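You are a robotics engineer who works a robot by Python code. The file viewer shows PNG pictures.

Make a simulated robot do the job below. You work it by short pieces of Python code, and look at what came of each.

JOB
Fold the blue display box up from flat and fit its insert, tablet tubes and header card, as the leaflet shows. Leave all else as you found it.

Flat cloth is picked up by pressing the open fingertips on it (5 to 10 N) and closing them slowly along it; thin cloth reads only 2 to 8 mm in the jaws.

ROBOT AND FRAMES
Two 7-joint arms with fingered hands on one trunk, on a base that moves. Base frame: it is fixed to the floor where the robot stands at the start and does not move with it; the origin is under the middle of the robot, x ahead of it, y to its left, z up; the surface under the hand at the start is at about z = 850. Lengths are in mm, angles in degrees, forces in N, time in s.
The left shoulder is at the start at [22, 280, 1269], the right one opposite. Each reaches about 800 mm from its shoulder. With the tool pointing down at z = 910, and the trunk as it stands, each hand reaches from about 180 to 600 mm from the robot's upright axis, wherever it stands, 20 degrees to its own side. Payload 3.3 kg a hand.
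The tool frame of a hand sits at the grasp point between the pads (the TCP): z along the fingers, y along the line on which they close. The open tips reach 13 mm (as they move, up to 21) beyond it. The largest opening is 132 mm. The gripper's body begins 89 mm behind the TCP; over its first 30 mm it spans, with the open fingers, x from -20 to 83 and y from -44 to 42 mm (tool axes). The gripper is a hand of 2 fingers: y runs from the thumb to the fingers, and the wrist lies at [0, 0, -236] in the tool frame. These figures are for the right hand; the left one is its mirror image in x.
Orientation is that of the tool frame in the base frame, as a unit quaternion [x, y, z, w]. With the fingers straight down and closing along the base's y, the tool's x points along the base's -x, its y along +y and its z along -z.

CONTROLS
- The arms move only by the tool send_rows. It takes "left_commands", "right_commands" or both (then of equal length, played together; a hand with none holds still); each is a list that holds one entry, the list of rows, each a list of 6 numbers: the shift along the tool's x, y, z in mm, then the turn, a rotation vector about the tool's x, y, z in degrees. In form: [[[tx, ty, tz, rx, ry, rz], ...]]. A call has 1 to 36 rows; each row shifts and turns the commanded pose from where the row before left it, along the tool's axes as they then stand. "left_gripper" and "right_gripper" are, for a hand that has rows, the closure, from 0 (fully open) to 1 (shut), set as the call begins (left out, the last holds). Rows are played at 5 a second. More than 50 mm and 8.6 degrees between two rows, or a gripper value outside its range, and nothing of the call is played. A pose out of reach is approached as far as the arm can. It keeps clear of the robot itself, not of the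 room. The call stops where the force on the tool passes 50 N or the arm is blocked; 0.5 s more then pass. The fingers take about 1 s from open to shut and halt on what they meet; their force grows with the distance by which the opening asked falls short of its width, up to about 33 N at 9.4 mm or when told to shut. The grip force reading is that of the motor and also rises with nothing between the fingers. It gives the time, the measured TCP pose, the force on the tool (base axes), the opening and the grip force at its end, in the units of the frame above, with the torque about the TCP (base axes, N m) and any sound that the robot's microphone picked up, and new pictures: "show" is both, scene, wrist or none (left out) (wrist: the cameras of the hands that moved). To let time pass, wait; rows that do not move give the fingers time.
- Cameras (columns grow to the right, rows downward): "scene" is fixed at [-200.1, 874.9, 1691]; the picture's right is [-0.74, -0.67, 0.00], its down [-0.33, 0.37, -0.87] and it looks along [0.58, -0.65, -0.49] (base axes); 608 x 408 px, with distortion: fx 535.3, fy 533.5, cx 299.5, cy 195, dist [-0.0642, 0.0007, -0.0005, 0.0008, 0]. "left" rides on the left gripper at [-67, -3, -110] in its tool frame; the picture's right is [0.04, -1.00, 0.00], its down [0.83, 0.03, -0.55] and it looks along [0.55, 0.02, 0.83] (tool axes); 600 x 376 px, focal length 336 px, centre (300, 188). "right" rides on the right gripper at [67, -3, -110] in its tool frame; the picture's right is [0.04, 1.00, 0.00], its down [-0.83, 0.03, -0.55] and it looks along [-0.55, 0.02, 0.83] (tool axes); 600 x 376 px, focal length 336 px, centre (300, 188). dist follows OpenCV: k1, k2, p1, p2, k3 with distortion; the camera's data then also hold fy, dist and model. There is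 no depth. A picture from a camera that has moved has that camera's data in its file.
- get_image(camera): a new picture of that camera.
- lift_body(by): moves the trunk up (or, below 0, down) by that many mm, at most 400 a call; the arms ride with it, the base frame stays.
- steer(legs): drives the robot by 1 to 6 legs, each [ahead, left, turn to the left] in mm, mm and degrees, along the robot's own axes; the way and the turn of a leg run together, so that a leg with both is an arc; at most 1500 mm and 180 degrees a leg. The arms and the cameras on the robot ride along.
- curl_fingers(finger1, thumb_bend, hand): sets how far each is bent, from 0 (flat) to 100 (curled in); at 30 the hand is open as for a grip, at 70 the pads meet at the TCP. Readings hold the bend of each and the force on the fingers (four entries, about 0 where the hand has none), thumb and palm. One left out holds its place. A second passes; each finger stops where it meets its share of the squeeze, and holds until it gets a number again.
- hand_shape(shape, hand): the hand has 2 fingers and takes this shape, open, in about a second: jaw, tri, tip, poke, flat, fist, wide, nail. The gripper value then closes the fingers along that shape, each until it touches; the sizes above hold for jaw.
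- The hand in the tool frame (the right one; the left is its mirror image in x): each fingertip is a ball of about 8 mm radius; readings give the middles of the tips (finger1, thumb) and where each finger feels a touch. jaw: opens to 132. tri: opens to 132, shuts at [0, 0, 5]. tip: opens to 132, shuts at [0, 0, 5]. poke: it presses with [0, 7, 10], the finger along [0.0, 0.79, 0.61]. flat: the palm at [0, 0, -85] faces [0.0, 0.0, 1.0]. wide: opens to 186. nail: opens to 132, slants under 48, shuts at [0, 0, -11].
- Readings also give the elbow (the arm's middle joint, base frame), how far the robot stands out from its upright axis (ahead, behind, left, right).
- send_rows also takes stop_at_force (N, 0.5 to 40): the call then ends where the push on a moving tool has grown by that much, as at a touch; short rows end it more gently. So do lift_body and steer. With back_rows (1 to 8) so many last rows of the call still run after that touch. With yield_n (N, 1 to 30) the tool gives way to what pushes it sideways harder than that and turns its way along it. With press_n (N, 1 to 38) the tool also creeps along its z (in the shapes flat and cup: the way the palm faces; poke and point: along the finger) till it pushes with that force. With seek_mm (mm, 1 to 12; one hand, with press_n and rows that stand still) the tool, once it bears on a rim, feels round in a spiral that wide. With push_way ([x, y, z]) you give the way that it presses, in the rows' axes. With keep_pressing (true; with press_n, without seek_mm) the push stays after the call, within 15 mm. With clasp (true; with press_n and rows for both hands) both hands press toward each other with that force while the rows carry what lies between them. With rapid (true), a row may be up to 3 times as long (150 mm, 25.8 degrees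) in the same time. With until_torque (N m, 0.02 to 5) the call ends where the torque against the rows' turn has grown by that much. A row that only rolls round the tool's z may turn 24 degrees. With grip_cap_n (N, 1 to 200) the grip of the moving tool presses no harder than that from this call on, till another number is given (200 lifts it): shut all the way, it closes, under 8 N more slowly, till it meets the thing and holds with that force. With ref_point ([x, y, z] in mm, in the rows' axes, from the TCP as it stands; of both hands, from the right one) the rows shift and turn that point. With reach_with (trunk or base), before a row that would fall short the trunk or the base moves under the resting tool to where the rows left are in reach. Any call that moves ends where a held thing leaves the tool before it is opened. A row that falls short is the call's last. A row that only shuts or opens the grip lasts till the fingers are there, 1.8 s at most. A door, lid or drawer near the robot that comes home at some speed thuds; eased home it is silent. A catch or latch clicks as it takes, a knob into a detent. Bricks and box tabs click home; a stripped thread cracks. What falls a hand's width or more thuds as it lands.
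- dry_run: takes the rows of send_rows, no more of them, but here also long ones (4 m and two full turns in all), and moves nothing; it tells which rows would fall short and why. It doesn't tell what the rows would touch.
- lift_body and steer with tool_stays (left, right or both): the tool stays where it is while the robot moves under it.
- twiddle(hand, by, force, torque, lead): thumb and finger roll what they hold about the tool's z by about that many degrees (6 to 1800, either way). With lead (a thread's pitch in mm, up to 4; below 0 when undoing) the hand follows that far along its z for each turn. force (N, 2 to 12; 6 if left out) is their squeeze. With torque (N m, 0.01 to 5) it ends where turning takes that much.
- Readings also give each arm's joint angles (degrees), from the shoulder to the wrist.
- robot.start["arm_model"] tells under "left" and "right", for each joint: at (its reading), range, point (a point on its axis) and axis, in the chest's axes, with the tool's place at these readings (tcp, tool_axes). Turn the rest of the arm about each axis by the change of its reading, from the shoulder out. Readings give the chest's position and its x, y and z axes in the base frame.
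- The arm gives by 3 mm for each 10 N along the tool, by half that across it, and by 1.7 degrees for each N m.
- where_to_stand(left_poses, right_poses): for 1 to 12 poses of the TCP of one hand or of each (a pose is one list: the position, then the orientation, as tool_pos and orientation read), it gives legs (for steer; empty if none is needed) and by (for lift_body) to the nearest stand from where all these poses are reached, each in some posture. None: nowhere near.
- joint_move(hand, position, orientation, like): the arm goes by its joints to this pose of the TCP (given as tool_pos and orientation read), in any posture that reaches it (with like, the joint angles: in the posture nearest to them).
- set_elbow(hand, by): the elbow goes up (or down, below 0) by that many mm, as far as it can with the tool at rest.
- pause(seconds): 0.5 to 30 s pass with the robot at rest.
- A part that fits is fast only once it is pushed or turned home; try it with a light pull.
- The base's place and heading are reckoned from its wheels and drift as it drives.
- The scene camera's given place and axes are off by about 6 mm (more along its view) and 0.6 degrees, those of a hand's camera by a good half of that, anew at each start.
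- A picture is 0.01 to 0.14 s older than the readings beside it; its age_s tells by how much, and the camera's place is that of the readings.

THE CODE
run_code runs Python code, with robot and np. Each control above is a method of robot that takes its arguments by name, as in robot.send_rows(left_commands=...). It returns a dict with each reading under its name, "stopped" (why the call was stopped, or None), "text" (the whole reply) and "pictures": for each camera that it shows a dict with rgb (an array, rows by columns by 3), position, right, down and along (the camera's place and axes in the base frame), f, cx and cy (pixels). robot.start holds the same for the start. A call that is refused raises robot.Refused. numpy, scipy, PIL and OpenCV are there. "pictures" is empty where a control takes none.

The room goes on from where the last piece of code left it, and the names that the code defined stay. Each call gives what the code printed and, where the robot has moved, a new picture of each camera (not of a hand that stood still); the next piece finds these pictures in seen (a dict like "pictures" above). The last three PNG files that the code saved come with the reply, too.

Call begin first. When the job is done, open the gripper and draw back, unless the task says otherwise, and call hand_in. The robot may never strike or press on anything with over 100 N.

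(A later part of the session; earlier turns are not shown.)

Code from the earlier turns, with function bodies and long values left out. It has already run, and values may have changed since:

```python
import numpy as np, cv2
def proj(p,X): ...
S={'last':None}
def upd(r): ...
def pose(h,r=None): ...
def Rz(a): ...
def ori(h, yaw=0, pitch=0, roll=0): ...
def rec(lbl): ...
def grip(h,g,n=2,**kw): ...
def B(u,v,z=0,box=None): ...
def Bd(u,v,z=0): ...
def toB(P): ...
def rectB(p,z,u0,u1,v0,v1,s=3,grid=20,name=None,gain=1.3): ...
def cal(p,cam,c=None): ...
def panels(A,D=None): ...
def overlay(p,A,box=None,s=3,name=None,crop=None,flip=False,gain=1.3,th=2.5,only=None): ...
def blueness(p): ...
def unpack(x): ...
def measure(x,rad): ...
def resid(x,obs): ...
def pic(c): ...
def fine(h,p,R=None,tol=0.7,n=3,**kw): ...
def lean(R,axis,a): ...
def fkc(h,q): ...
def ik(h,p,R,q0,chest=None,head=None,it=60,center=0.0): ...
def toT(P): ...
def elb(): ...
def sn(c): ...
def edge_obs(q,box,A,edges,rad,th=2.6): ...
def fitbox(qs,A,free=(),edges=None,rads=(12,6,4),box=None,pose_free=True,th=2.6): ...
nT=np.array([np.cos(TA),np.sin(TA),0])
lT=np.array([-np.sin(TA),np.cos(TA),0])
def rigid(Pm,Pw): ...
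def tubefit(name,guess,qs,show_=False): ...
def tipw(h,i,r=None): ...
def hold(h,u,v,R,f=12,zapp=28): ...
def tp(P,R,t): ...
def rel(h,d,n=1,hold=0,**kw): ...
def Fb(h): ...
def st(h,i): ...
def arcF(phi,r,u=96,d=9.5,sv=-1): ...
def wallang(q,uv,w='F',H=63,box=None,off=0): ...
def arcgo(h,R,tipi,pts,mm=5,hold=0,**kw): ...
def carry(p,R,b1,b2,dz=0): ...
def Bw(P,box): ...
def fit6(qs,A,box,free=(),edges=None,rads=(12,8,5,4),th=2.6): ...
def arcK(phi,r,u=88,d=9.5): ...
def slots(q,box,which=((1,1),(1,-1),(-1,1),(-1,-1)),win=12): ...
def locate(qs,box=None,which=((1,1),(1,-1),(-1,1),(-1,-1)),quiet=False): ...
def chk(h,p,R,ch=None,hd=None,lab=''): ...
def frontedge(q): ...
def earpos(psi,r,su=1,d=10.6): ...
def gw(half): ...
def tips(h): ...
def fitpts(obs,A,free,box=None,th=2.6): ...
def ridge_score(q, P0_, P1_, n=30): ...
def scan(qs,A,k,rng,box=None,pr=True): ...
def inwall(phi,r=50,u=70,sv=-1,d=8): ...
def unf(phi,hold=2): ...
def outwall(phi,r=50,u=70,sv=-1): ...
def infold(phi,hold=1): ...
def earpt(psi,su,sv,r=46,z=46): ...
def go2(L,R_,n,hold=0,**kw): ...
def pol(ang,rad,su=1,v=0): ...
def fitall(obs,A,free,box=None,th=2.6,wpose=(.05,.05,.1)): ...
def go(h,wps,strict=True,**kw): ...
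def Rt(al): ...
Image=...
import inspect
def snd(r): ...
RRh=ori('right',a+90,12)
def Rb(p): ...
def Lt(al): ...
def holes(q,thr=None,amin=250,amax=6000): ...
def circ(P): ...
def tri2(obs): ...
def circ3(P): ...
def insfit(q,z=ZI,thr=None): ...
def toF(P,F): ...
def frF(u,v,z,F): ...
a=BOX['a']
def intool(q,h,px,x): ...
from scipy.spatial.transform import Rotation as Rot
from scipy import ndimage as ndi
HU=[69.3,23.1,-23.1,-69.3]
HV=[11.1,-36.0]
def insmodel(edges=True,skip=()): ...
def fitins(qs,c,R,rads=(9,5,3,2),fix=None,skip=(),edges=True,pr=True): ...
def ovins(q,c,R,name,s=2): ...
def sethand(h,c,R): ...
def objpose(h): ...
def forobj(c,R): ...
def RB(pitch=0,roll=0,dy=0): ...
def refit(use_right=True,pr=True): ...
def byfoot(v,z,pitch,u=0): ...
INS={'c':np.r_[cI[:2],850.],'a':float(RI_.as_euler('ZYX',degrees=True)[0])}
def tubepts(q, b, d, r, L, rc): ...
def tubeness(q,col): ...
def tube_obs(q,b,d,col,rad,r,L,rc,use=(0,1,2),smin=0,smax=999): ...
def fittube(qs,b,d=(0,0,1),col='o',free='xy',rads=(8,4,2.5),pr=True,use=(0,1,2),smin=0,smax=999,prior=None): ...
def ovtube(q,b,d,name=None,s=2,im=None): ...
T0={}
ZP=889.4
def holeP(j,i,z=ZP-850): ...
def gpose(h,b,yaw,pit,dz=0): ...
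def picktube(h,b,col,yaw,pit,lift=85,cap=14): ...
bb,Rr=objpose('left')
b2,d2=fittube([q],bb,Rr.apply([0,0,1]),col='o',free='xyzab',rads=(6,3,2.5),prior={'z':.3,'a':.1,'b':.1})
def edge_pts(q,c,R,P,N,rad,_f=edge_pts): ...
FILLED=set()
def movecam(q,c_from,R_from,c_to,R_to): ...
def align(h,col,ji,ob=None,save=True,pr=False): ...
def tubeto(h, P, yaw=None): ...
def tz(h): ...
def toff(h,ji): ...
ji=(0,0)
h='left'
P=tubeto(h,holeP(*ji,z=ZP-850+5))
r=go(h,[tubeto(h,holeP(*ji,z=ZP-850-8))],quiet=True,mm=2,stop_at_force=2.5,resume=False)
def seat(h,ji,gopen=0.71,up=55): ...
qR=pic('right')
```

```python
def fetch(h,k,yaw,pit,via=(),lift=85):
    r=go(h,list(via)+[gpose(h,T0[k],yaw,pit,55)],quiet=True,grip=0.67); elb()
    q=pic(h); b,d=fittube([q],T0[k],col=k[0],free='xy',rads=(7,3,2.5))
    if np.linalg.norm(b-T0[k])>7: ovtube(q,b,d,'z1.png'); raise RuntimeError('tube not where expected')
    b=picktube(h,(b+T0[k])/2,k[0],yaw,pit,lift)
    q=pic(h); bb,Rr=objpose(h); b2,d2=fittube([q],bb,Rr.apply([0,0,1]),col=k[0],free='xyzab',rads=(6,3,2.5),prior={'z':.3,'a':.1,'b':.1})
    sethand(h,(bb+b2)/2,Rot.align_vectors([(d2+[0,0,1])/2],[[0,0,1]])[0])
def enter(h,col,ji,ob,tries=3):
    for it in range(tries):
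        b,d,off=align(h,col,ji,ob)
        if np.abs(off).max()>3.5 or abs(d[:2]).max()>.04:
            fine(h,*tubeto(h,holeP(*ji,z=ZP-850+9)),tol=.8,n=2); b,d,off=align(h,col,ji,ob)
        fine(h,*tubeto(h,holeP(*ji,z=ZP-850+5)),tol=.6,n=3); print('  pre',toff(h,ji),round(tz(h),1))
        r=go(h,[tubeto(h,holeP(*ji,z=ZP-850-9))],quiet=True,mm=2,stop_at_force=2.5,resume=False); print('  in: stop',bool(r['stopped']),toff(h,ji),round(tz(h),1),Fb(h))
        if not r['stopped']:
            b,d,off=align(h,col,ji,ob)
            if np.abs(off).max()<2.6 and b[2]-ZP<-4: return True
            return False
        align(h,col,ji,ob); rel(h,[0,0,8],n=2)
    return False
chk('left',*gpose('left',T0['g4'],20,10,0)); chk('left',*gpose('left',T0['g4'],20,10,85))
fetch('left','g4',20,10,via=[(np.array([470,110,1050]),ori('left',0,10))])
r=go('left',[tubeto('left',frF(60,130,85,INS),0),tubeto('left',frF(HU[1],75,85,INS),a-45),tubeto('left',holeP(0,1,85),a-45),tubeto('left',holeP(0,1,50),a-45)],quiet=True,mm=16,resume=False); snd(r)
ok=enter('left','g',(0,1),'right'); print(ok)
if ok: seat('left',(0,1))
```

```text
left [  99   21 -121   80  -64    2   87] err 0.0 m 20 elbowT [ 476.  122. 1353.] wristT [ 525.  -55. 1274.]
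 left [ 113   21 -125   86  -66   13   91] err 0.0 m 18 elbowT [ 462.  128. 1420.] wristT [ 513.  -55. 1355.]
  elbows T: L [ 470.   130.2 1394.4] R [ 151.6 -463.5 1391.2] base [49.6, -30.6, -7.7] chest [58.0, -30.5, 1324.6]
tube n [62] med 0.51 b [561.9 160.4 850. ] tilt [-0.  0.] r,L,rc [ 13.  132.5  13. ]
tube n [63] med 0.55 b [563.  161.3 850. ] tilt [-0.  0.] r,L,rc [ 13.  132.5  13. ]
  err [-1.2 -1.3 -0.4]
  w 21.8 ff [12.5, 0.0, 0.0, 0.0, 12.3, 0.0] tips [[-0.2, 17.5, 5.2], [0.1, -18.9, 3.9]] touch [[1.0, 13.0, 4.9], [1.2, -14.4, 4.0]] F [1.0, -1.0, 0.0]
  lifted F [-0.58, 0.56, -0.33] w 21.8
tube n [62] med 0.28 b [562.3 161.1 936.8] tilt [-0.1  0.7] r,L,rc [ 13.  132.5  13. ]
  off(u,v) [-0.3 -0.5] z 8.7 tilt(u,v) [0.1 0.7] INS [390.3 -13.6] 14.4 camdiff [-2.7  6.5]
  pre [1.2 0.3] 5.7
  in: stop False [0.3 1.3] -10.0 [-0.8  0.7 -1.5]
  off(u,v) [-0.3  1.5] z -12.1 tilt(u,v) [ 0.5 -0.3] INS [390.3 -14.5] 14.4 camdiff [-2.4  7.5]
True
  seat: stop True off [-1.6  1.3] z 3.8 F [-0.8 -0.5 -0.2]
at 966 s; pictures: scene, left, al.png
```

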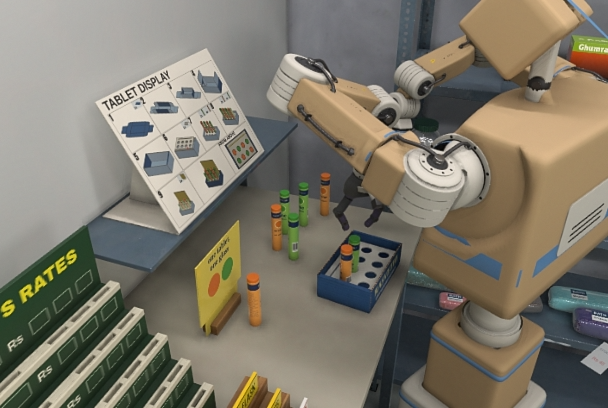

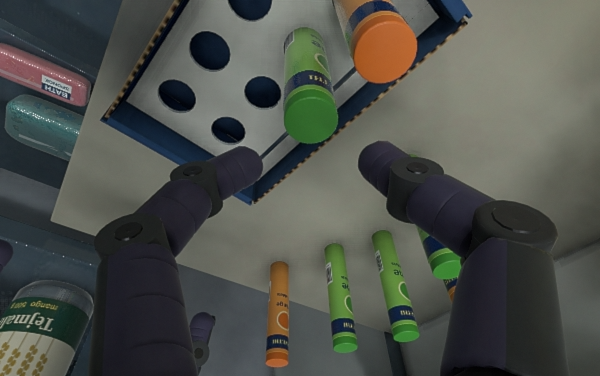

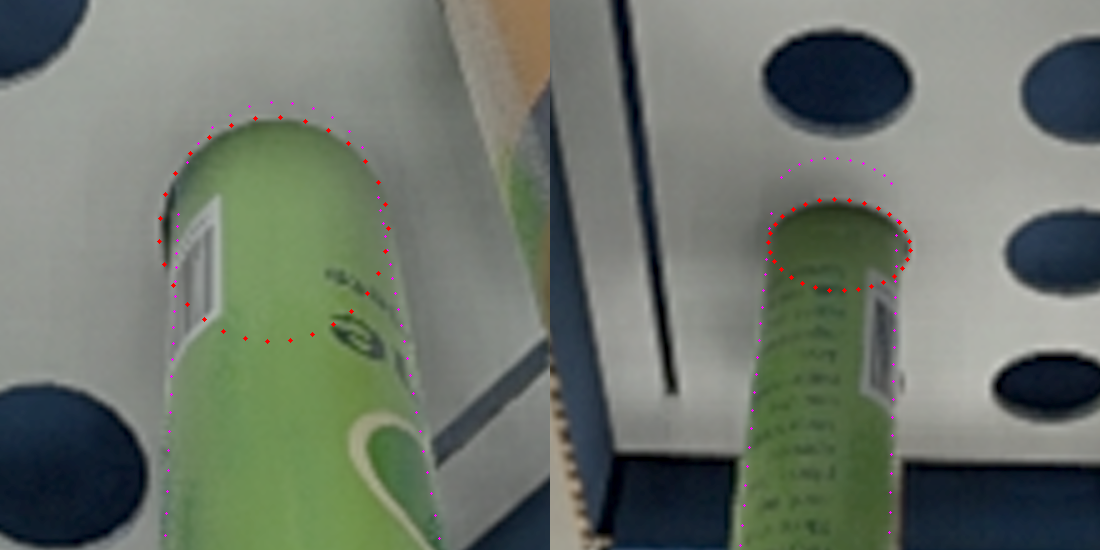

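```python
fetch('left','o4',0,8,via=[(np.array([430,140,1045]),ori('left',-15,8))])
r=go('left',[tubeto('left',frF(110,110,85,INS),-15),tubeto('left',frF(HU[2],75,85,INS),a-45),tubeto('left',holeP(0,2,85),a-45),tubeto('left',holeP(0,2,50),a-45)],quiet=True,mm=16,resume=False); snd(r)
ok=enter('left','o',(0,2),'right'); print(ok)
if ok: seat('left',(0,2))
```

```text
elbows T: L [ 462.8  283.8 1391.7] R [ 151.8 -460.1 1393.8] base [49.6, -30.6, -7.7] chest [58.3, -28.6, 1324.6]
tube n [69] med 0.48 b [470.7 274.1 850. ] tilt [0. 0.] r,L,rc [ 13.  132.5  13. ]
tube n [69] med 0.45 b [469.9 274.6 850. ] tilt [-0.  0.] r,L,rc [ 13.  132.5  13. ]
  err [-1.6 -0.7 -0.4]
  w 23.4 ff [10.6, 0.0, 0.0, 0.0, 10.8, 0.1] tips [[0.1, 18.4, 5.3], [0.3, -18.8, 4.0]] touch [[2.0, 12.1, 5.0], [2.2, -13.8, 3.9]] F [-0.2, 0.6, 0.4]
  lifted F [0.14, 0.01, -0.91] w 23.1
tube n [57] med 0.26 b [467.1 271.9 937.6] tilt [-0.1  0.8] r,L,rc [ 13.  132.5  13. ]
  off(u,v) [ 0.1 -0.6] z 5.5 tilt(u,v) [-1.7  0.9] INS [391. -13.] 14.4 camdiff [-2.8  5.9]
  pre [ 0.  -0.1] 3.9
  in: stop False [-1.3  1.1] -8.8 [-0.3  0.1 -1.2]
  off(u,v) [-0.7 -0.9] z -7.6 tilt(u,v) [ 0.6 -0.2] INS [391.1 -12. ] 14.4 camdiff [-4.1  2.8]
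True
  seat: stop True off [ 0.4 -0.5] z 2.9 F [-0.3  0.3 -0.8]
at 994 s; pictures: scene, left, al.png
```

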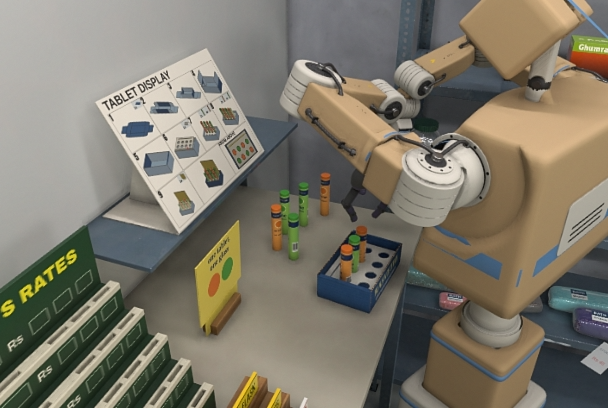

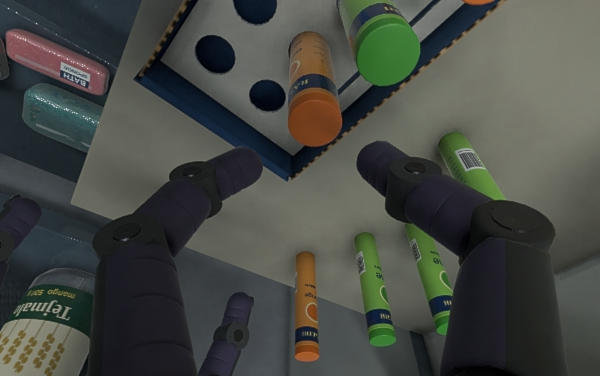

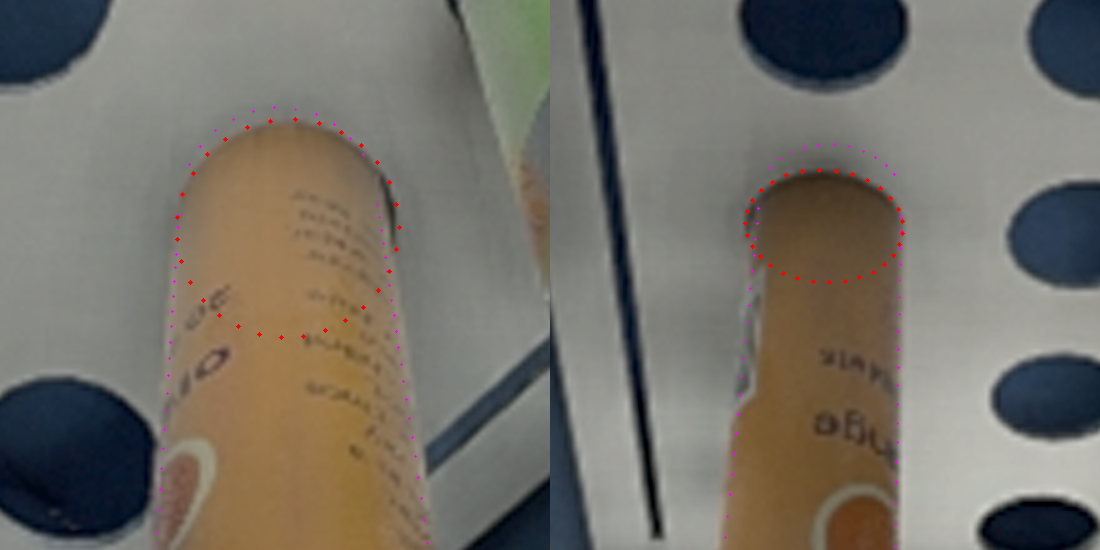

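```python
r=go('right',[(B(-160,0,170),RRh)],quiet=True); elb()
fetch('left','g3',-22,10,via=[(np.array([480,0,1045]),ori('left',-25,10))])
r=go('left',[tubeto('left',frF(-50,110,85,INS),a-45),tubeto('left',frF(HU[3],60,85,INS),a-45),tubeto('left',holeP(0,3,85),a-45),tubeto('left',holeP(0,3,51),a-45)],quiet=True,mm=16,resume=False); snd(r)
ok=enter('left','g',(0,3),'right'); print(ok)
if ok: seat('left',(0,3))
```

```text
elbows T: L [ 428.1   31.6 1395.9] R [ 151.6 -468.3 1395.3] base [49.6, -30.6, -7.7] chest [58.4, -31.8, 1323.8]
  elbows T: L [ 444.8   48.2 1378.4] R [ 149.6 -468.  1398. ] base [49.6, -30.6, -7.7] chest [58.9, -31.4, 1323.6]
tube n [65] med 0.65 b [574.3  32.4 850. ] tilt [0. 0.] r,L,rc [ 13.  132.5  13. ]
tube n [69] med 0.55 b [574.6  32.6 850. ] tilt [0. 0.] r,L,rc [ 13.  132.5  13. ]
  err [0.6 0.6 0.2]
  w 23.7 ff [12.2, 0.0, 0.0, 0.0, 12.1, 0.0] tips [[-0.5, 19.9, 5.2], [0.2, -17.9, 4.5]] touch [[0.3, 14.1, 5.0], [0.3, -13.1, 3.4]] F [-0.2, 0.1, 0.6]
  lifted F [0.1, -0.02, -0.8] w 23.7
tube n [67] med 0.34 b [573.4  33.1 938.7] tilt [-1.   0.8] r,L,rc [ 13.  132.5  13. ]
  off(u,v) [-2.4  1. ] z 11.0 tilt(u,v) [0.1 0.3] INS [389.7 -12.1] 13.8 camdiff [-2.   4.9]
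  pre [-0.1  2.3] 4.9
  in: stop False [-0.7 -1.7] -9.8 [ 0.2  0.1 -1.3]
  off(u,v) [-0.9 -0.6] z -9.8 tilt(u,v) [ 0.3 -0. ] INS [390.  -11.4] 13.8 camdiff [-2.1  4. ]
True
  seat: stop True off [-0.4  0.5] z 2.8 F [ 1.1 -0.2  0.7]
at 1019 s; pictures: scene, right, left, al.png
```

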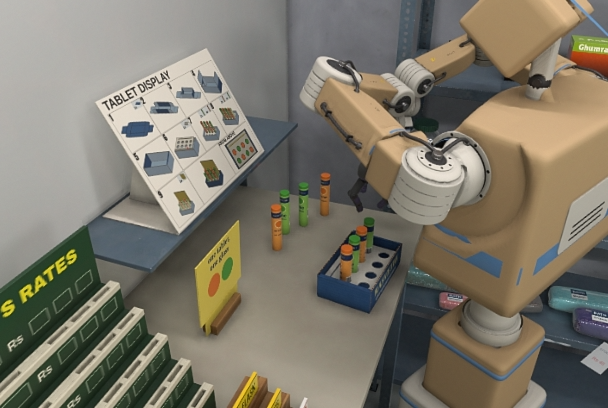

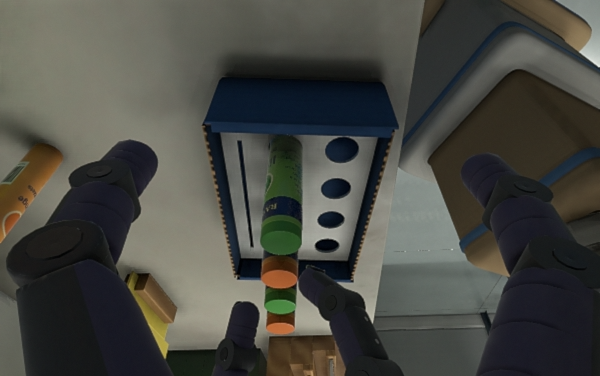

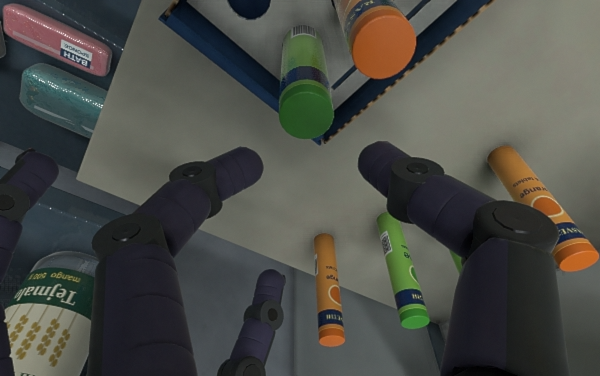

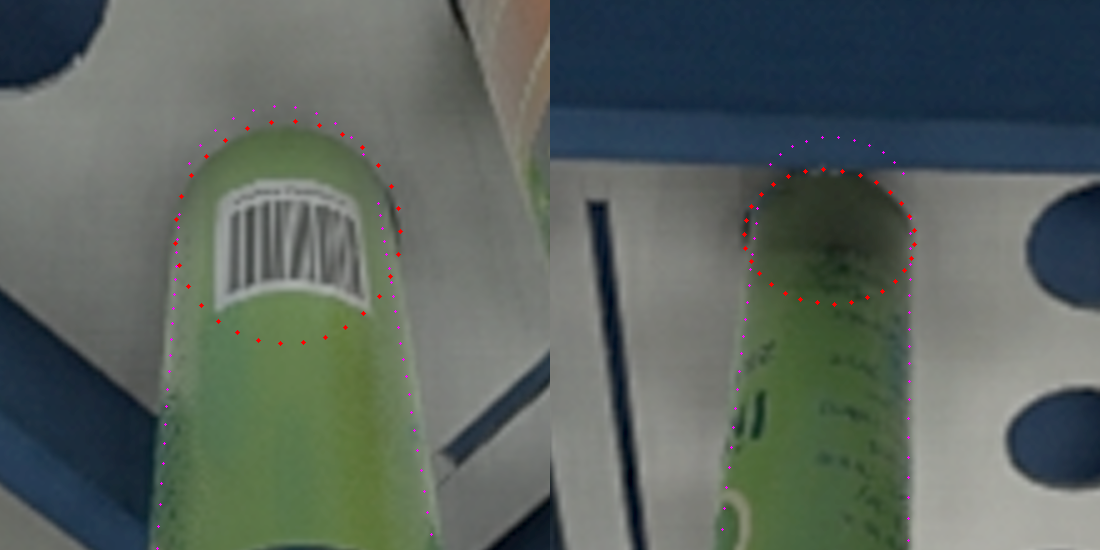

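```python
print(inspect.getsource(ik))
r=go('left',[(B(40,20,215),ori('left',a-45,10))],quiet=True)
def chest(bx,by,hd,z): 
    t=np.radians(hd); return np.array([bx+8.5*np.cos(t),by+8.5*np.sin(t),z])
def T2W(n,l): return n*np.array(nT[:2])+l*np.array(lT[:2])
def ikq(h,p,R,ch,hd):
    q,e,m,P=ik(h,p,R,S['last'][h+'_joint angles'],ch,hd,center=.3); return e,m,toT(P[3]),q
for hd,l,z in [(21.6,-20,1300),(21.6,20,1300),(32,0,1300),(32,40,1300),(40,20,1300),(40,60,1300)]:
    bx,by=T2W(35,l); ch=chest(bx,by,hd,z); s=f'hd {hd} l {l}: '
    for k,yaw in [('o2',30),('g2',21),('g1',15),('o1',5)]:
        for dz in (0,100):
            e,m,el,q=ikq('right',*gpose('right',T0[k],yaw,15,dz),ch,hd); s+=f'{k}[{e:.0f},{m:.0f},{el[1]:.0f}] '
    s+='\n     '
    for i in (0,3):
        for dz in (3,150):
            e,m,el,q=ikq('right',*gpose('right',holeP(1,i),a+45,15,dz),ch,hd); s+=f'h{i}[{e:.0f},{m:.0f},{el[1]:.0f}] '
    print(s)
```

```text
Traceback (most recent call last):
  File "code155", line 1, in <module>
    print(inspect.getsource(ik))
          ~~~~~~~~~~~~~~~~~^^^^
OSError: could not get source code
at 1019 s; pictures: none, as the robot has not moved
```

```python
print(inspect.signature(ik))
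r=go('left',[(B(40,20,215),ori('left',a-45,10))],quiet=True)
def chest(bx,by,hd,z): 
    t=np.radians(hd); return np.array([bx+8.5*np.cos(t),by+8.5*np.sin(t),z])
def T2W(n,l): return n*np.array(nT[:2])+l*np.array(lT[:2])
def ikq(h,p,R,ch,hd):
    q,e,m,P=ik(h,p,R,S['last'][h+'_joint angles'],ch,hd,center=.3); return e,m,toT(P[3]),q
print(ikq('right',*pose('right'),chest(49.6,-30.6,-7.7,1324),-7.7),toT(S['last']['right_elbow']))
for hd,l,z in [(21.6,-20,1300),(21.6,20,1300),(32,0,1300),(32,40,1300),(40,20,1300),(40,60,1300)]:
    bx,by=T2W(35,l); ch=chest(bx,by,hd,z); s=f'hd {hd} l {l}: '
    for k,yaw in [('o2',30),('g2',21),('g1',15),('o1',5)]:
        for dz in (0,100):
            e,m,el,q=ikq('right',*gpose('right',T0[k],yaw,15,dz),ch,hd); s+=f'{k}[{e:.0f},{m:.0f},{el[1]:.0f}] '
    s+='\n     '
    for i in (0,3):
        for dz in (3,150):
            e,m,el,q=ikq('right',*gpose('right',holeP(1,i),a+45,15,dz),ch,hd); s+=f'h{i}[{e:.0f},{m:.0f},{el[1]:.0f}] '
    print(s)
```

```text
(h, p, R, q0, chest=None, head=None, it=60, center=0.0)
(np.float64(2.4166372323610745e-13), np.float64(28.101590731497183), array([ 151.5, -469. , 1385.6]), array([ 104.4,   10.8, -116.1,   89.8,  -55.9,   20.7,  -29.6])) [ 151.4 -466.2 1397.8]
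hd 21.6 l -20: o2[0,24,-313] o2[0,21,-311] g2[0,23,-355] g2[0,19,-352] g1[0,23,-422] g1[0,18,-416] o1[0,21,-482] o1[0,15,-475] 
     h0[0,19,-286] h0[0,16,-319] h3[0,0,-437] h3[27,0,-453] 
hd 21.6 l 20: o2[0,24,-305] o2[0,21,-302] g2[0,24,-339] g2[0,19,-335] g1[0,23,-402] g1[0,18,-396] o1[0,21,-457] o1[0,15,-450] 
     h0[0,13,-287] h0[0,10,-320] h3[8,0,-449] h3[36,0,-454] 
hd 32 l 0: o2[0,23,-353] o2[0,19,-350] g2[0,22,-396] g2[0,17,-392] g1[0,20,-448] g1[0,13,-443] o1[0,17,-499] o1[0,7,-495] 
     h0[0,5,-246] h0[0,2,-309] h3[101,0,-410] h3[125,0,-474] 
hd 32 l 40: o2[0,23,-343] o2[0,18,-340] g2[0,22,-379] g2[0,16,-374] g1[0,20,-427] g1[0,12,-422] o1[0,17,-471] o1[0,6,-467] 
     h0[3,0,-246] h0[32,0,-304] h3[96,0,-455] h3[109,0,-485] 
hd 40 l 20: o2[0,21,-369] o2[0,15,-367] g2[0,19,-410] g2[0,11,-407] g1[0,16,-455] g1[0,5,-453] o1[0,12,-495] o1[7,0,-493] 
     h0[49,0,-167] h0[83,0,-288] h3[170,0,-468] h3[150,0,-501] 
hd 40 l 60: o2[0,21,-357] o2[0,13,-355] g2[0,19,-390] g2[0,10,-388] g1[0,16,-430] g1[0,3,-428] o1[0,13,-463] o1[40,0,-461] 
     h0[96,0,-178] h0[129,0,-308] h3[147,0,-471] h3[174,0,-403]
at 1021 s; pictures: scene, left
```

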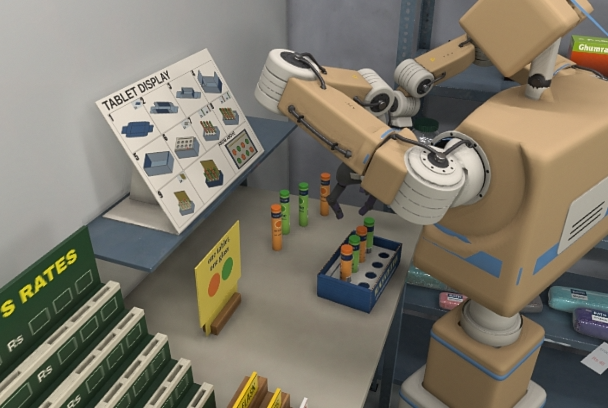

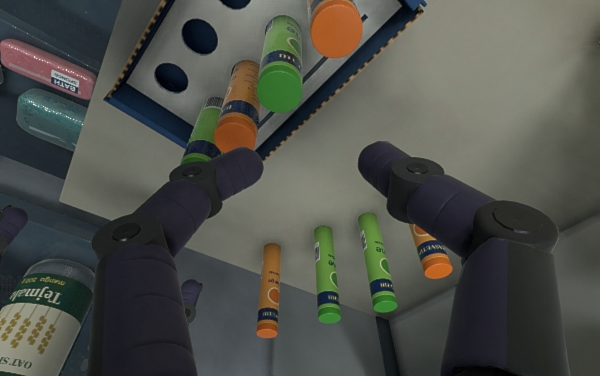

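```python
for hd,l,z in [(8,-20,1320),(8,10,1320),(12,-10,1320),(12,20,1320),(15,0,1320),(15,20,1320),(15,20,1350),(18,20,1340)]:
    bx,by=T2W(35,l); ch=chest(bx,by,hd,z); s=f'hd {hd} l {l} z {z}: '
    for k,yaw in [('o2',35),('g2',25),('g1',20),('o1',15)]:
        for dz in (0,90):
            e,m,el,q=ikq('right',*gpose('right',T0[k],yaw,12,dz),ch,hd); s+=f'{k}[{e:.0f},{m:.0f},{el[1]:.0f},{q[3]:.0f}] '
    s+='\n     '
    for i in (0,3):
        for dz in (3,90,150):
            e,m,el,q=ikq('right',*gpose('right',holeP(1,i),a+45,12,dz),ch,hd); s+=f'h{i}[{e:.0f},{m:.0f},{el[1]:.0f},{q[3]:.0f}] '
    for u in (150,200):
        e,m,el,q=ikq('left',B(u,-20,170),ori('left',a-90,12),ch,hd); s+=f'L{u}[{e:.0f},{m:.0f}] '
    print(s)
```

```text
hd 8 l -20 z 1320: o2[135,0,-238,12] o2[105,0,-237,12] g2[124,0,-268,9] g2[113,0,-270,16] g1[32,0,-296,12] g1[23,0,-310,24] o1[0,23,-391,36] o1[0,20,-397,43] 
     h0[0,15,-302,105] h0[0,17,-303,111] h0[0,19,-308,111] h3[0,20,-437,124] h3[0,15,-436,129] h3[0,15,-438,129] L150[0,23] L200[0,16] 
hd 8 l 10 z 1320: o2[114,0,-217,9] o2[99,0,-217,14] g2[124,0,-258,12] g2[113,0,-255,16] g1[45,0,-278,9] g1[30,0,-288,20] o1[0,17,-363,31] o1[0,16,-370,37] 
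     h0[0,21,-300,109] h0[0,22,-302,115] h0[0,24,-306,115] h3[0,19,-437,125] h3[0,14,-434,130] h3[0,14,-433,130] L150[0,28] L200[0,21] 
hd 12 l -10 z 1320: o2[82,0,-221,8] o2[52,0,-227,16] g2[78,0,-259,8] g2[80,0,-255,11] g1[0,12,-327,29] g1[0,14,-335,36] o1[0,24,-420,49] o1[0,19,-421,55] 
     h0[0,20,-298,111] h0[0,22,-302,116] h0[0,24,-309,116] h3[0,15,-439,129] h3[0,9,-438,135] h3[0,9,-442,135] L150[0,29] L200[0,23] 
hd 12 l 20 z 1320: o2[66,0,-207,9] o2[43,0,-212,16] g2[76,0,-245,8] g2[74,0,-243,12] g1[0,9,-308,27] g1[0,10,-315,33] o1[0,24,-393,43] o1[0,19,-395,49] 
     h0[0,26,-297,115] h0[0,23,-301,121] h0[0,23,-308,121] h3[0,14,-440,130] h3[0,8,-438,136] h3[0,9,-439,135] L150[0,29] L200[0,27] 
hd 15 l 0 z 1320: o2[21,0,-230,17] o2[0,1,-246,31] g2[23,0,-265,15] g2[14,0,-274,24] g1[0,25,-350,38] g1[0,20,-356,46] o1[0,23,-432,56] o1[0,19,-432,61] 
     h0[0,24,-294,116] h0[0,23,-300,121] h0[0,23,-309,121] h3[0,11,-440,133] h3[0,5,-440,139] h3[0,5,-445,139] L150[0,29] L200[0,28] 
hd 15 l 20 z 1320: o2[9,0,-226,21] o2[0,3,-238,32] g2[34,0,-248,10] g2[18,0,-264,24] g1[0,24,-336,36] g1[0,20,-342,43] o1[0,24,-416,52] o1[0,18,-416,58] 
     h0[0,25,-294,119] h0[0,20,-299,124] h0[0,20,-309,124] h3[0,11,-441,133] h3[0,5,-441,139] h3[0,5,-443,139] L150[0,26] L200[0,30] 
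hd 15 l 20 z 1350: o2[45,0,-209,9] o2[0,4,-238,30] g2[48,0,-246,7] g2[14,0,-264,23] g1[0,21,-326,31] g1[0,21,-344,42] o1[0,26,-410,48] o1[0,20,-418,57] 
     h0[0,25,-296,115] h0[0,21,-296,123] h0[0,20,-304,124] h3[0,15,-443,129] h3[0,6,-440,138] h3[0,4,-442,140] L150[0,25] L200[0,29] 
hd 18 l 20 z 1340: o2[0,12,-244,29] o2[0,17,-259,38] g2[0,6,-276,25] g2[0,12,-288,33] g1[0,25,-359,44] g1[0,20,-367,53] o1[0,25,-431,58] o1[0,19,-434,65] 
     h0[0,24,-290,120] h0[0,17,-294,127] h0[0,16,-305,128] h3[0,10,-443,134] h3[0,2,-441,142] h3[0,1,-445,143] L150[0,22] L200[0,30]
at 1021 s; pictures: none, as the robot has not moved
```

```python
bx,by=T2W(35,5); print(bx,by)
PR=(B(-120,50,215),ori('right',a+45,12)); PL=(B(150,-10,215),ori('left',a-80,10))
for f in (0,.5,1):
    x=49.6+(bx-49.6)*f; y=-30.6+(by+30.6)*f; hd=-7.7+22.7*f
    print(f,[ (round(e),round(m),el.round()) for e,m,el,q in (ikq('right',*PR,chest(x,y,hd,1324),hd),ikq('left',*PL,chest(x,y,hd,1324),hd))])
r=go('left',[PL],quiet=True); r=go('right',[(B(-150,10,215),RRh),PR],quiet=True,grip=0.67); elb()
```

```text
30.70155424266541 17.533241773404985
0 [(0, 24, array([ 169., -423., 1417.])), (7, 0, array([ 454.,  205., 1454.]))]
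0.5 [(0, 27, array([ 198., -452., 1424.])), (0, 17, array([ 410.,  229., 1445.]))]
1 [(0, 22, array([ 222., -474., 1417.])), (0, 27, array([ 357.,  241., 1439.]))]
  elbows T: L [ 404.6  164.6 1523.4] R [ 167.7 -435.1 1403. ] base [49.6, -30.6, -7.7] chest [57.4, -30.5, 1325.7]
at 1026 s; pictures: scene, right, left
```

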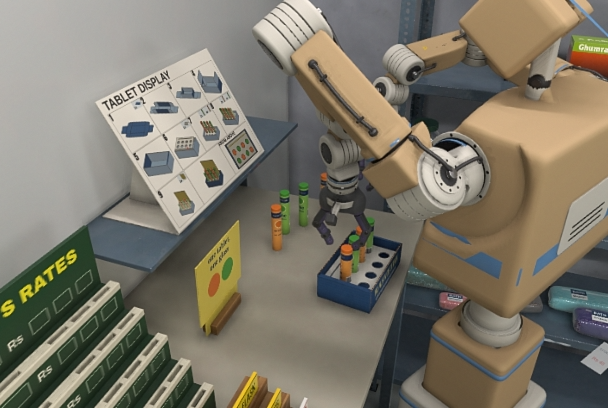

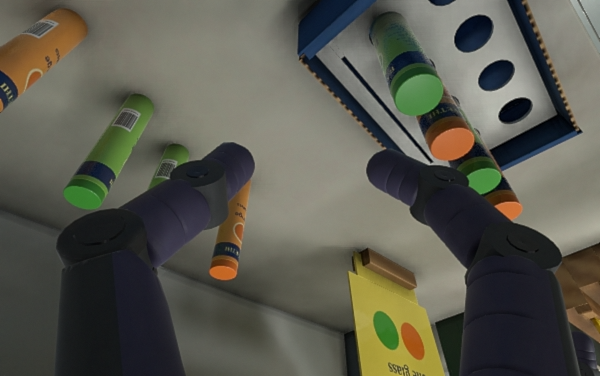

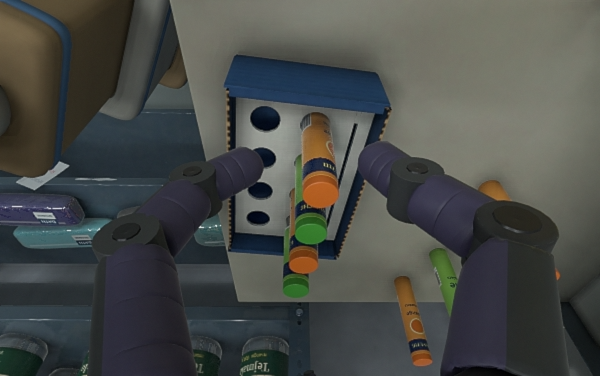

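```python
t0=S['last']['t']
r=upd(robot.steer(legs=[[-25,45,0]],tool_stays='both')); snd(r); elb(); print(r['t']-t0,r['stopped']); t0=r['t']
if not r['stopped']:
    r=upd(robot.steer(legs=[[0,0,11.5]],tool_stays='both')); snd(r); elb(); print(r['t']-t0,r['stopped']); t0=r['t']
```

```text
>> cut short: leg 1
  elbows T: L [ 404.6  164.6 1523.4] R [ 167.7 -435.1 1403. ] base [49.6, -30.6, -7.7] chest [57.4, -30.4, 1325.7]
0.5 None
  elbows T: L [ 364.8  183.4 1514.9] R [ 206.7 -473.4 1399.3] base [53.8, -33.8, 3.3] chest [57.4, -30.4, 1325.7]
2.2999999999999545 None
at 1029 s; pictures: scene, right, left
```

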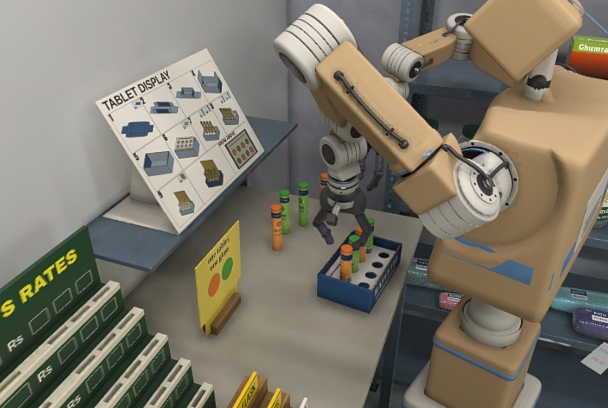

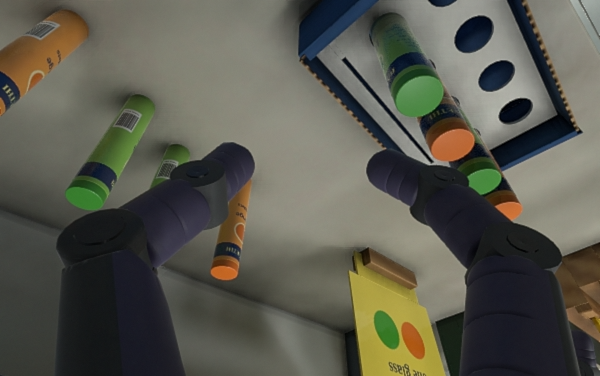

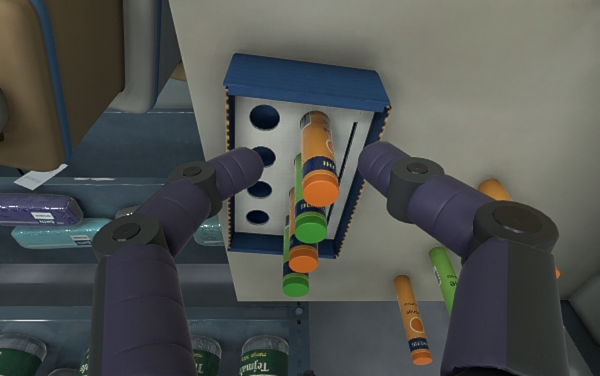

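```python
def leg_to(x,y,hd=None):
    bx_,by_,h0=S['last']['robot x, y, heading']; t=np.radians(h0); d=np.array([x-bx_,y-by_])
    return [float(d[0]*np.cos(t)+d[1]*np.sin(t)),float(-d[0]*np.sin(t)+d[1]*np.cos(t)),0. if hd is None else float(hd-h0)]
print(S['last']['left_joint angles'],S['last']['right_joint angles'],leg_to(bx,by))
r=upd(robot.steer(legs=[leg_to(bx+2,by)],tool_stays='both')); print(r['text']); elb()
```

```text
[135.1, 11.9, -139.0, 131.8, -28.7, 6.7, 38.0] [106.8, 20.1, -104.8, 103.3, -66.8, 7.1, 29.3] [-20.10519618497174, 52.57776139904756, 0.0]
t: 1030.6
left_tool_pos: [343.6, 128.0, 1063.1]
left_orientation: [0.835, -0.544, 0.069, 0.043]
left_force: [-0.6, -0.4, -0.2]
left_wrist_torque: [-0.02, -0.01, 0.0]
left_grip_width: 39.8
left_finger_force: 0.1
left_shape: jaw
left_bend: [59.0, 58.0]
left_finger forces: [0.0, 0.1, 0.0, 0.1, 0.0, 0.1]
left_fingertips: [[0.2, 27.4, 4.9], [-0.1, -28.4, 3.7]]
left_joint angles: [131.8, 4.0, -133.6, 122.2, -29.8, 11.0, 42.2]
left_elbow: [265.5, 311.4, 1505.4]
right_tool_pos: [466.3, -123.6, 1065.9]
right_orientation: [-0.486, 0.868, 0.051, 0.092]
right_force: [0.3, -0.6, -0.5]
right_wrist_torque: [-0.01, 0.01, -0.02]
right_grip_width: 41.9
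right_finger_force: 0.0
right_shape: jaw
right_bend: [57.0, 57.0]
right_finger forces: [0.0, 0.1, 0.0, 0.0, 0.1, 0.0]
right_fingertips: [[-0.2, 28.5, 4.8], [0.3, -29.9, 4.8]]
right_joint angles: [107.1, 28.1, -106.5, 102.1, -66.9, 8.7, 20.2]
right_elbow: [338.4, -356.0, 1399.4]
trunk travel left (down, up): [-609.0, 152.0]
robot x, y, heading: [33.4, 17.6, 3.4]
stands out: [481.0, 308.0, 352.0, 460.0]
chest position: [38.4, 20.5, 1327.2]
chest axes: [[0.9983, 0.0585, -0.0083], [-0.0585, 0.9983, 0.001], [0.0083, -0.0005, 1.0]]
  elbows T: L [ 361.5  191.8 1505.4] R [ 183.6 -455.6 1399.4] base [33.4, 17.6, 3.4] chest [38.4, 20.5, 1327.2]
at 1031 s; pictures: scene
```

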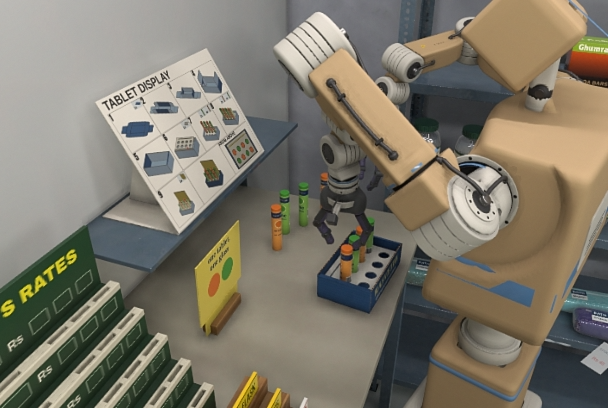

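```python
r=go('left',[(B(165,-10,200),ori('left',a-80,10))],quiet=True)
r=go('right',[(B(-70,90,215),ori('right',a+35,12))],quiet=True); elb()
t0=S['last']['t']
r=upd(robot.steer(legs=[[0,0,12]],tool_stays='both')); snd(r); elb(); print(r['t']-t0,r['stopped'],r['left_joint angles'],r['right_joint angles'])
qR=pic('right'); qL=pic('left')
for k in ('o1','g1','g2','o2'): print(k,T0[k].round(1),end=' '); fittube([qR],T0[k],col=k[0],free='xy',rads=(8,4,2.5))
```

```text
elbows T: L [ 380.1  212.5 1493.8] R [ 221.8 -394.7 1395.4] base [33.5, 17.4, 3.3] chest [39.9, 21.2, 1326.1]
  elbows T: L [ 332.9  221.7 1480.6] R [ 263.  -436.1 1393.2] base [31.4, 20.9, 15.1] chest [38.1, 20.8, 1327.2]
2.2999999999999545 None [125.0, -1.6, -128.9, 111.5, -32.8, 14.7, 30.8] [106.5, 32.0, -105.0, 107.6, -70.5, 3.1, 41.8]
o1 [ 654.4 -194.2  850. ] tube n [13] med 0.09 b [ 652.7 -200.6  850. ] tilt [0. 0.] r,L,rc [ 13.  132.5  13. ]
g1 [ 664.5 -108.   850. ] tube n [62] med 0.54 b [ 665.9 -115.4  850. ] tilt [0. 0.] r,L,rc [ 13.  132.5  13. ]
g2 [675.2 -41.6 850. ] tube n [49] med 0.26 b [677.6 -49.3 850. ] tilt [-0. -0.] r,L,rc [ 13.  132.5  13. ]
o2 [638.6  30.4 850. ] tube n [50] med 0.38 b [641.6  25.  850. ] tilt [0. 0.] r,L,rc [ 13.  132.5  13. ]
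at 1035 s; pictures: scene, right, left
```

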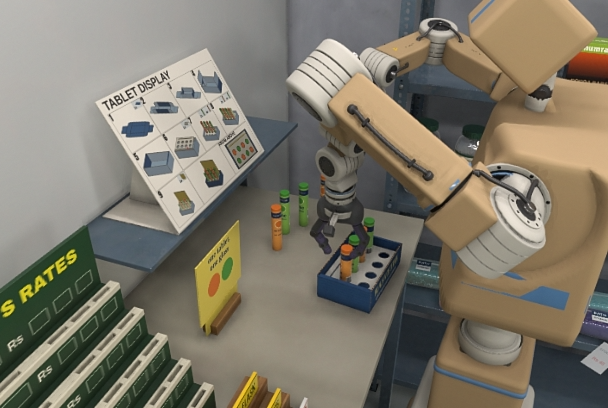

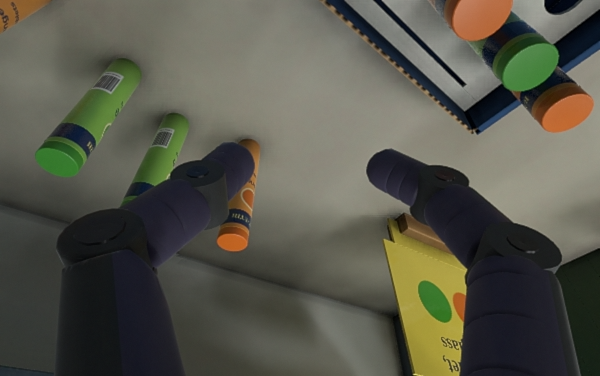

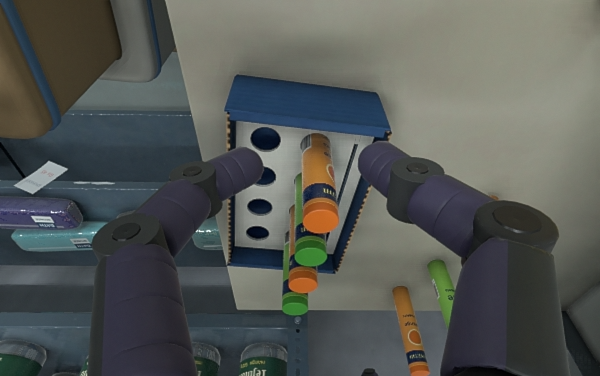

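```python
def edge_pts(q,c,R,P,N,rad):
    g=q['rgb'].min(2).astype(float); sat=(q['rgb'].max(2).astype(float)-g)/(g+10)
    X=c+R.apply(P); uv=proj(q,X); Tn=R.apply(np.cross([0,0,1],N)); t=proj(q,X+.5*Tn)-uv; t/=np.linalg.norm(t,axis=1)[:,None]; n=np.c_[t[:,1],-t[:,0]]
    n*=np.sign(np.sum((proj(q,X+.5*R.apply(N))-uv)*n,1))[:,None]
    C=R.inv().apply(np.array(q['position'])-c); s=np.arange(-rad-2,rad+2.01,.25); out=[]
    for k in range(len(P)):
        # hidden by box walls?
        w=P[k]+(C-P[k])*27/max(C[2],28)
        if abs(w[0])>63.2 or abs(w[1])>98.5: continue
        # hidden by standing tubes?
        hid=False; dv=C-P[k]
        for (j,i) in FILLED|set(S.get('extra',())):
            A=np.array([HV[j],HU[i]])-P[k][:2]; tt=np.clip((A@dv[:2])/(dv[:2]@dv[:2]),0,97/dv[2])
            if np.linalg.norm(A-tt*dv[:2])<(14.2 if np.linalg.norm(A)<15 else 17): hid=True
        if hid: continue
        pp=uv[k]+s[:,None]*n[k]
        if not np.isfinite(pp).all() or pp.min()<1 or pp[:,0].max()>g.shape[1]-2 or pp[:,1].max()>g.shape[0]-2: continue
        pr=ndi.map_coordinates(g,pp[:,::-1].T,order=1); sa=ndi.map_coordinates(sat,pp[:4,::-1].T,order=1).mean()
        l0=pr[:4].mean()
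        if l0<45 or sa>.22: continue
        gr=-np.gradient(ndi.gaussian_filter1d(pr,2))*4
        pk=[i for i in range(5,len(s)-5) if gr[i]>=gr[i-1] and gr[i]>gr[i+1] and gr[i]>max(.07*l0,.35*gr.max())]
        if not pk: continue
        i=pk[0]; den=gr[i-1]-2*gr[i]+gr[i+1]; off=.5*(gr[i-1]-gr[i+1])/den if den else 0
        out.append((k,uv[k]+(s[i]+.25*off)*n[k],n[k]))
    return out
def insxy(q,pr=True,rads=(9,5,3,2),fix=(2,3,4)):
    return fitins([q],np.r_[INS['c'][:2],ZP],Rot.from_euler('z',INS['a'],degrees=True),rads=rads,fix=fix,skip=tuple(FILLED),edges=True,pr=pr)
print(INS); cL_,RL_=insxy(qL); ovins(qL,cL_,RL_,'z1.png')
for k in ('o1','g1'): print(k,T0[k].round(1),end=' '); fittube([qL],T0[k],col=k[0],free='xy',rads=(6,4,2.5))
r=go('right',[(np.array([540,-130,1050]),ori('right',25,8))],quiet=True); elb(); qR2=pic('right')
im=None
for k in ('o1','g1','g2','o2'):
    print(k,T0[k].round(1),end=' '); b,d=fittube([qR,qR2],T0[k]+[2,-6,0],col=k[0],free='xy',rads=(6,4,2.5)); T0[k]=b; im=ovtube(qR2,b,d,'z2.png',im=im)
```

```text
{'c': array([390. , -11.4, 850. ]), 'a': 13.842052191558214}
insfit n [169] med 0.45 c [390.2 -18.3 889.4] ypr [13.2 -0.  -0. ]
o1 [ 654.4 -194.2  850. ] tube n [59] med 0.12 b [ 651.9 -201.   850. ] tilt [-0. -0.] r,L,rc [ 13.  132.5  13. ]
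g1 [ 664.5 -108.   850. ] tube n [48] med 0.18 b [ 661.4 -114.7  850. ] tilt [-0. -0.] r,L,rc [ 13.  132.5  13. ]
  elbows T: L [ 333.2  221.7 1477.3] R [ 254.9 -446.6 1392.3] base [31.4, 20.9, 15.0] chest [38.7, 20.4, 1327.3]
o1 [ 654.4 -194.2  850. ] tube n [14, 64] med 0.74 b [ 654.9 -200.5  850. ] tilt [0. 0.] r,L,rc [ 13.  132.5  13. ]
g1 [ 664.5 -108.   850. ] tube n [62, 53] med 0.88 b [ 665.2 -115.   850. ] tilt [0. 0.] r,L,rc [ 13.  132.5  13. ]
g2 [675.2 -41.6 850. ] tube n [50, 69] med 0.57 b [676.9 -48.6 850. ] tilt [-0.  0.] r,L,rc [ 13.  132.5  13. ]
o2 [638.6  30.4 850. ] tube n [50, 40] med 0.67 b [640.9  25.4 850. ] tilt [-0.  0.] r,L,rc [ 13.  132.5  13. ]
at 1037 s; pictures: scene, right, z1.png, z2.png
```

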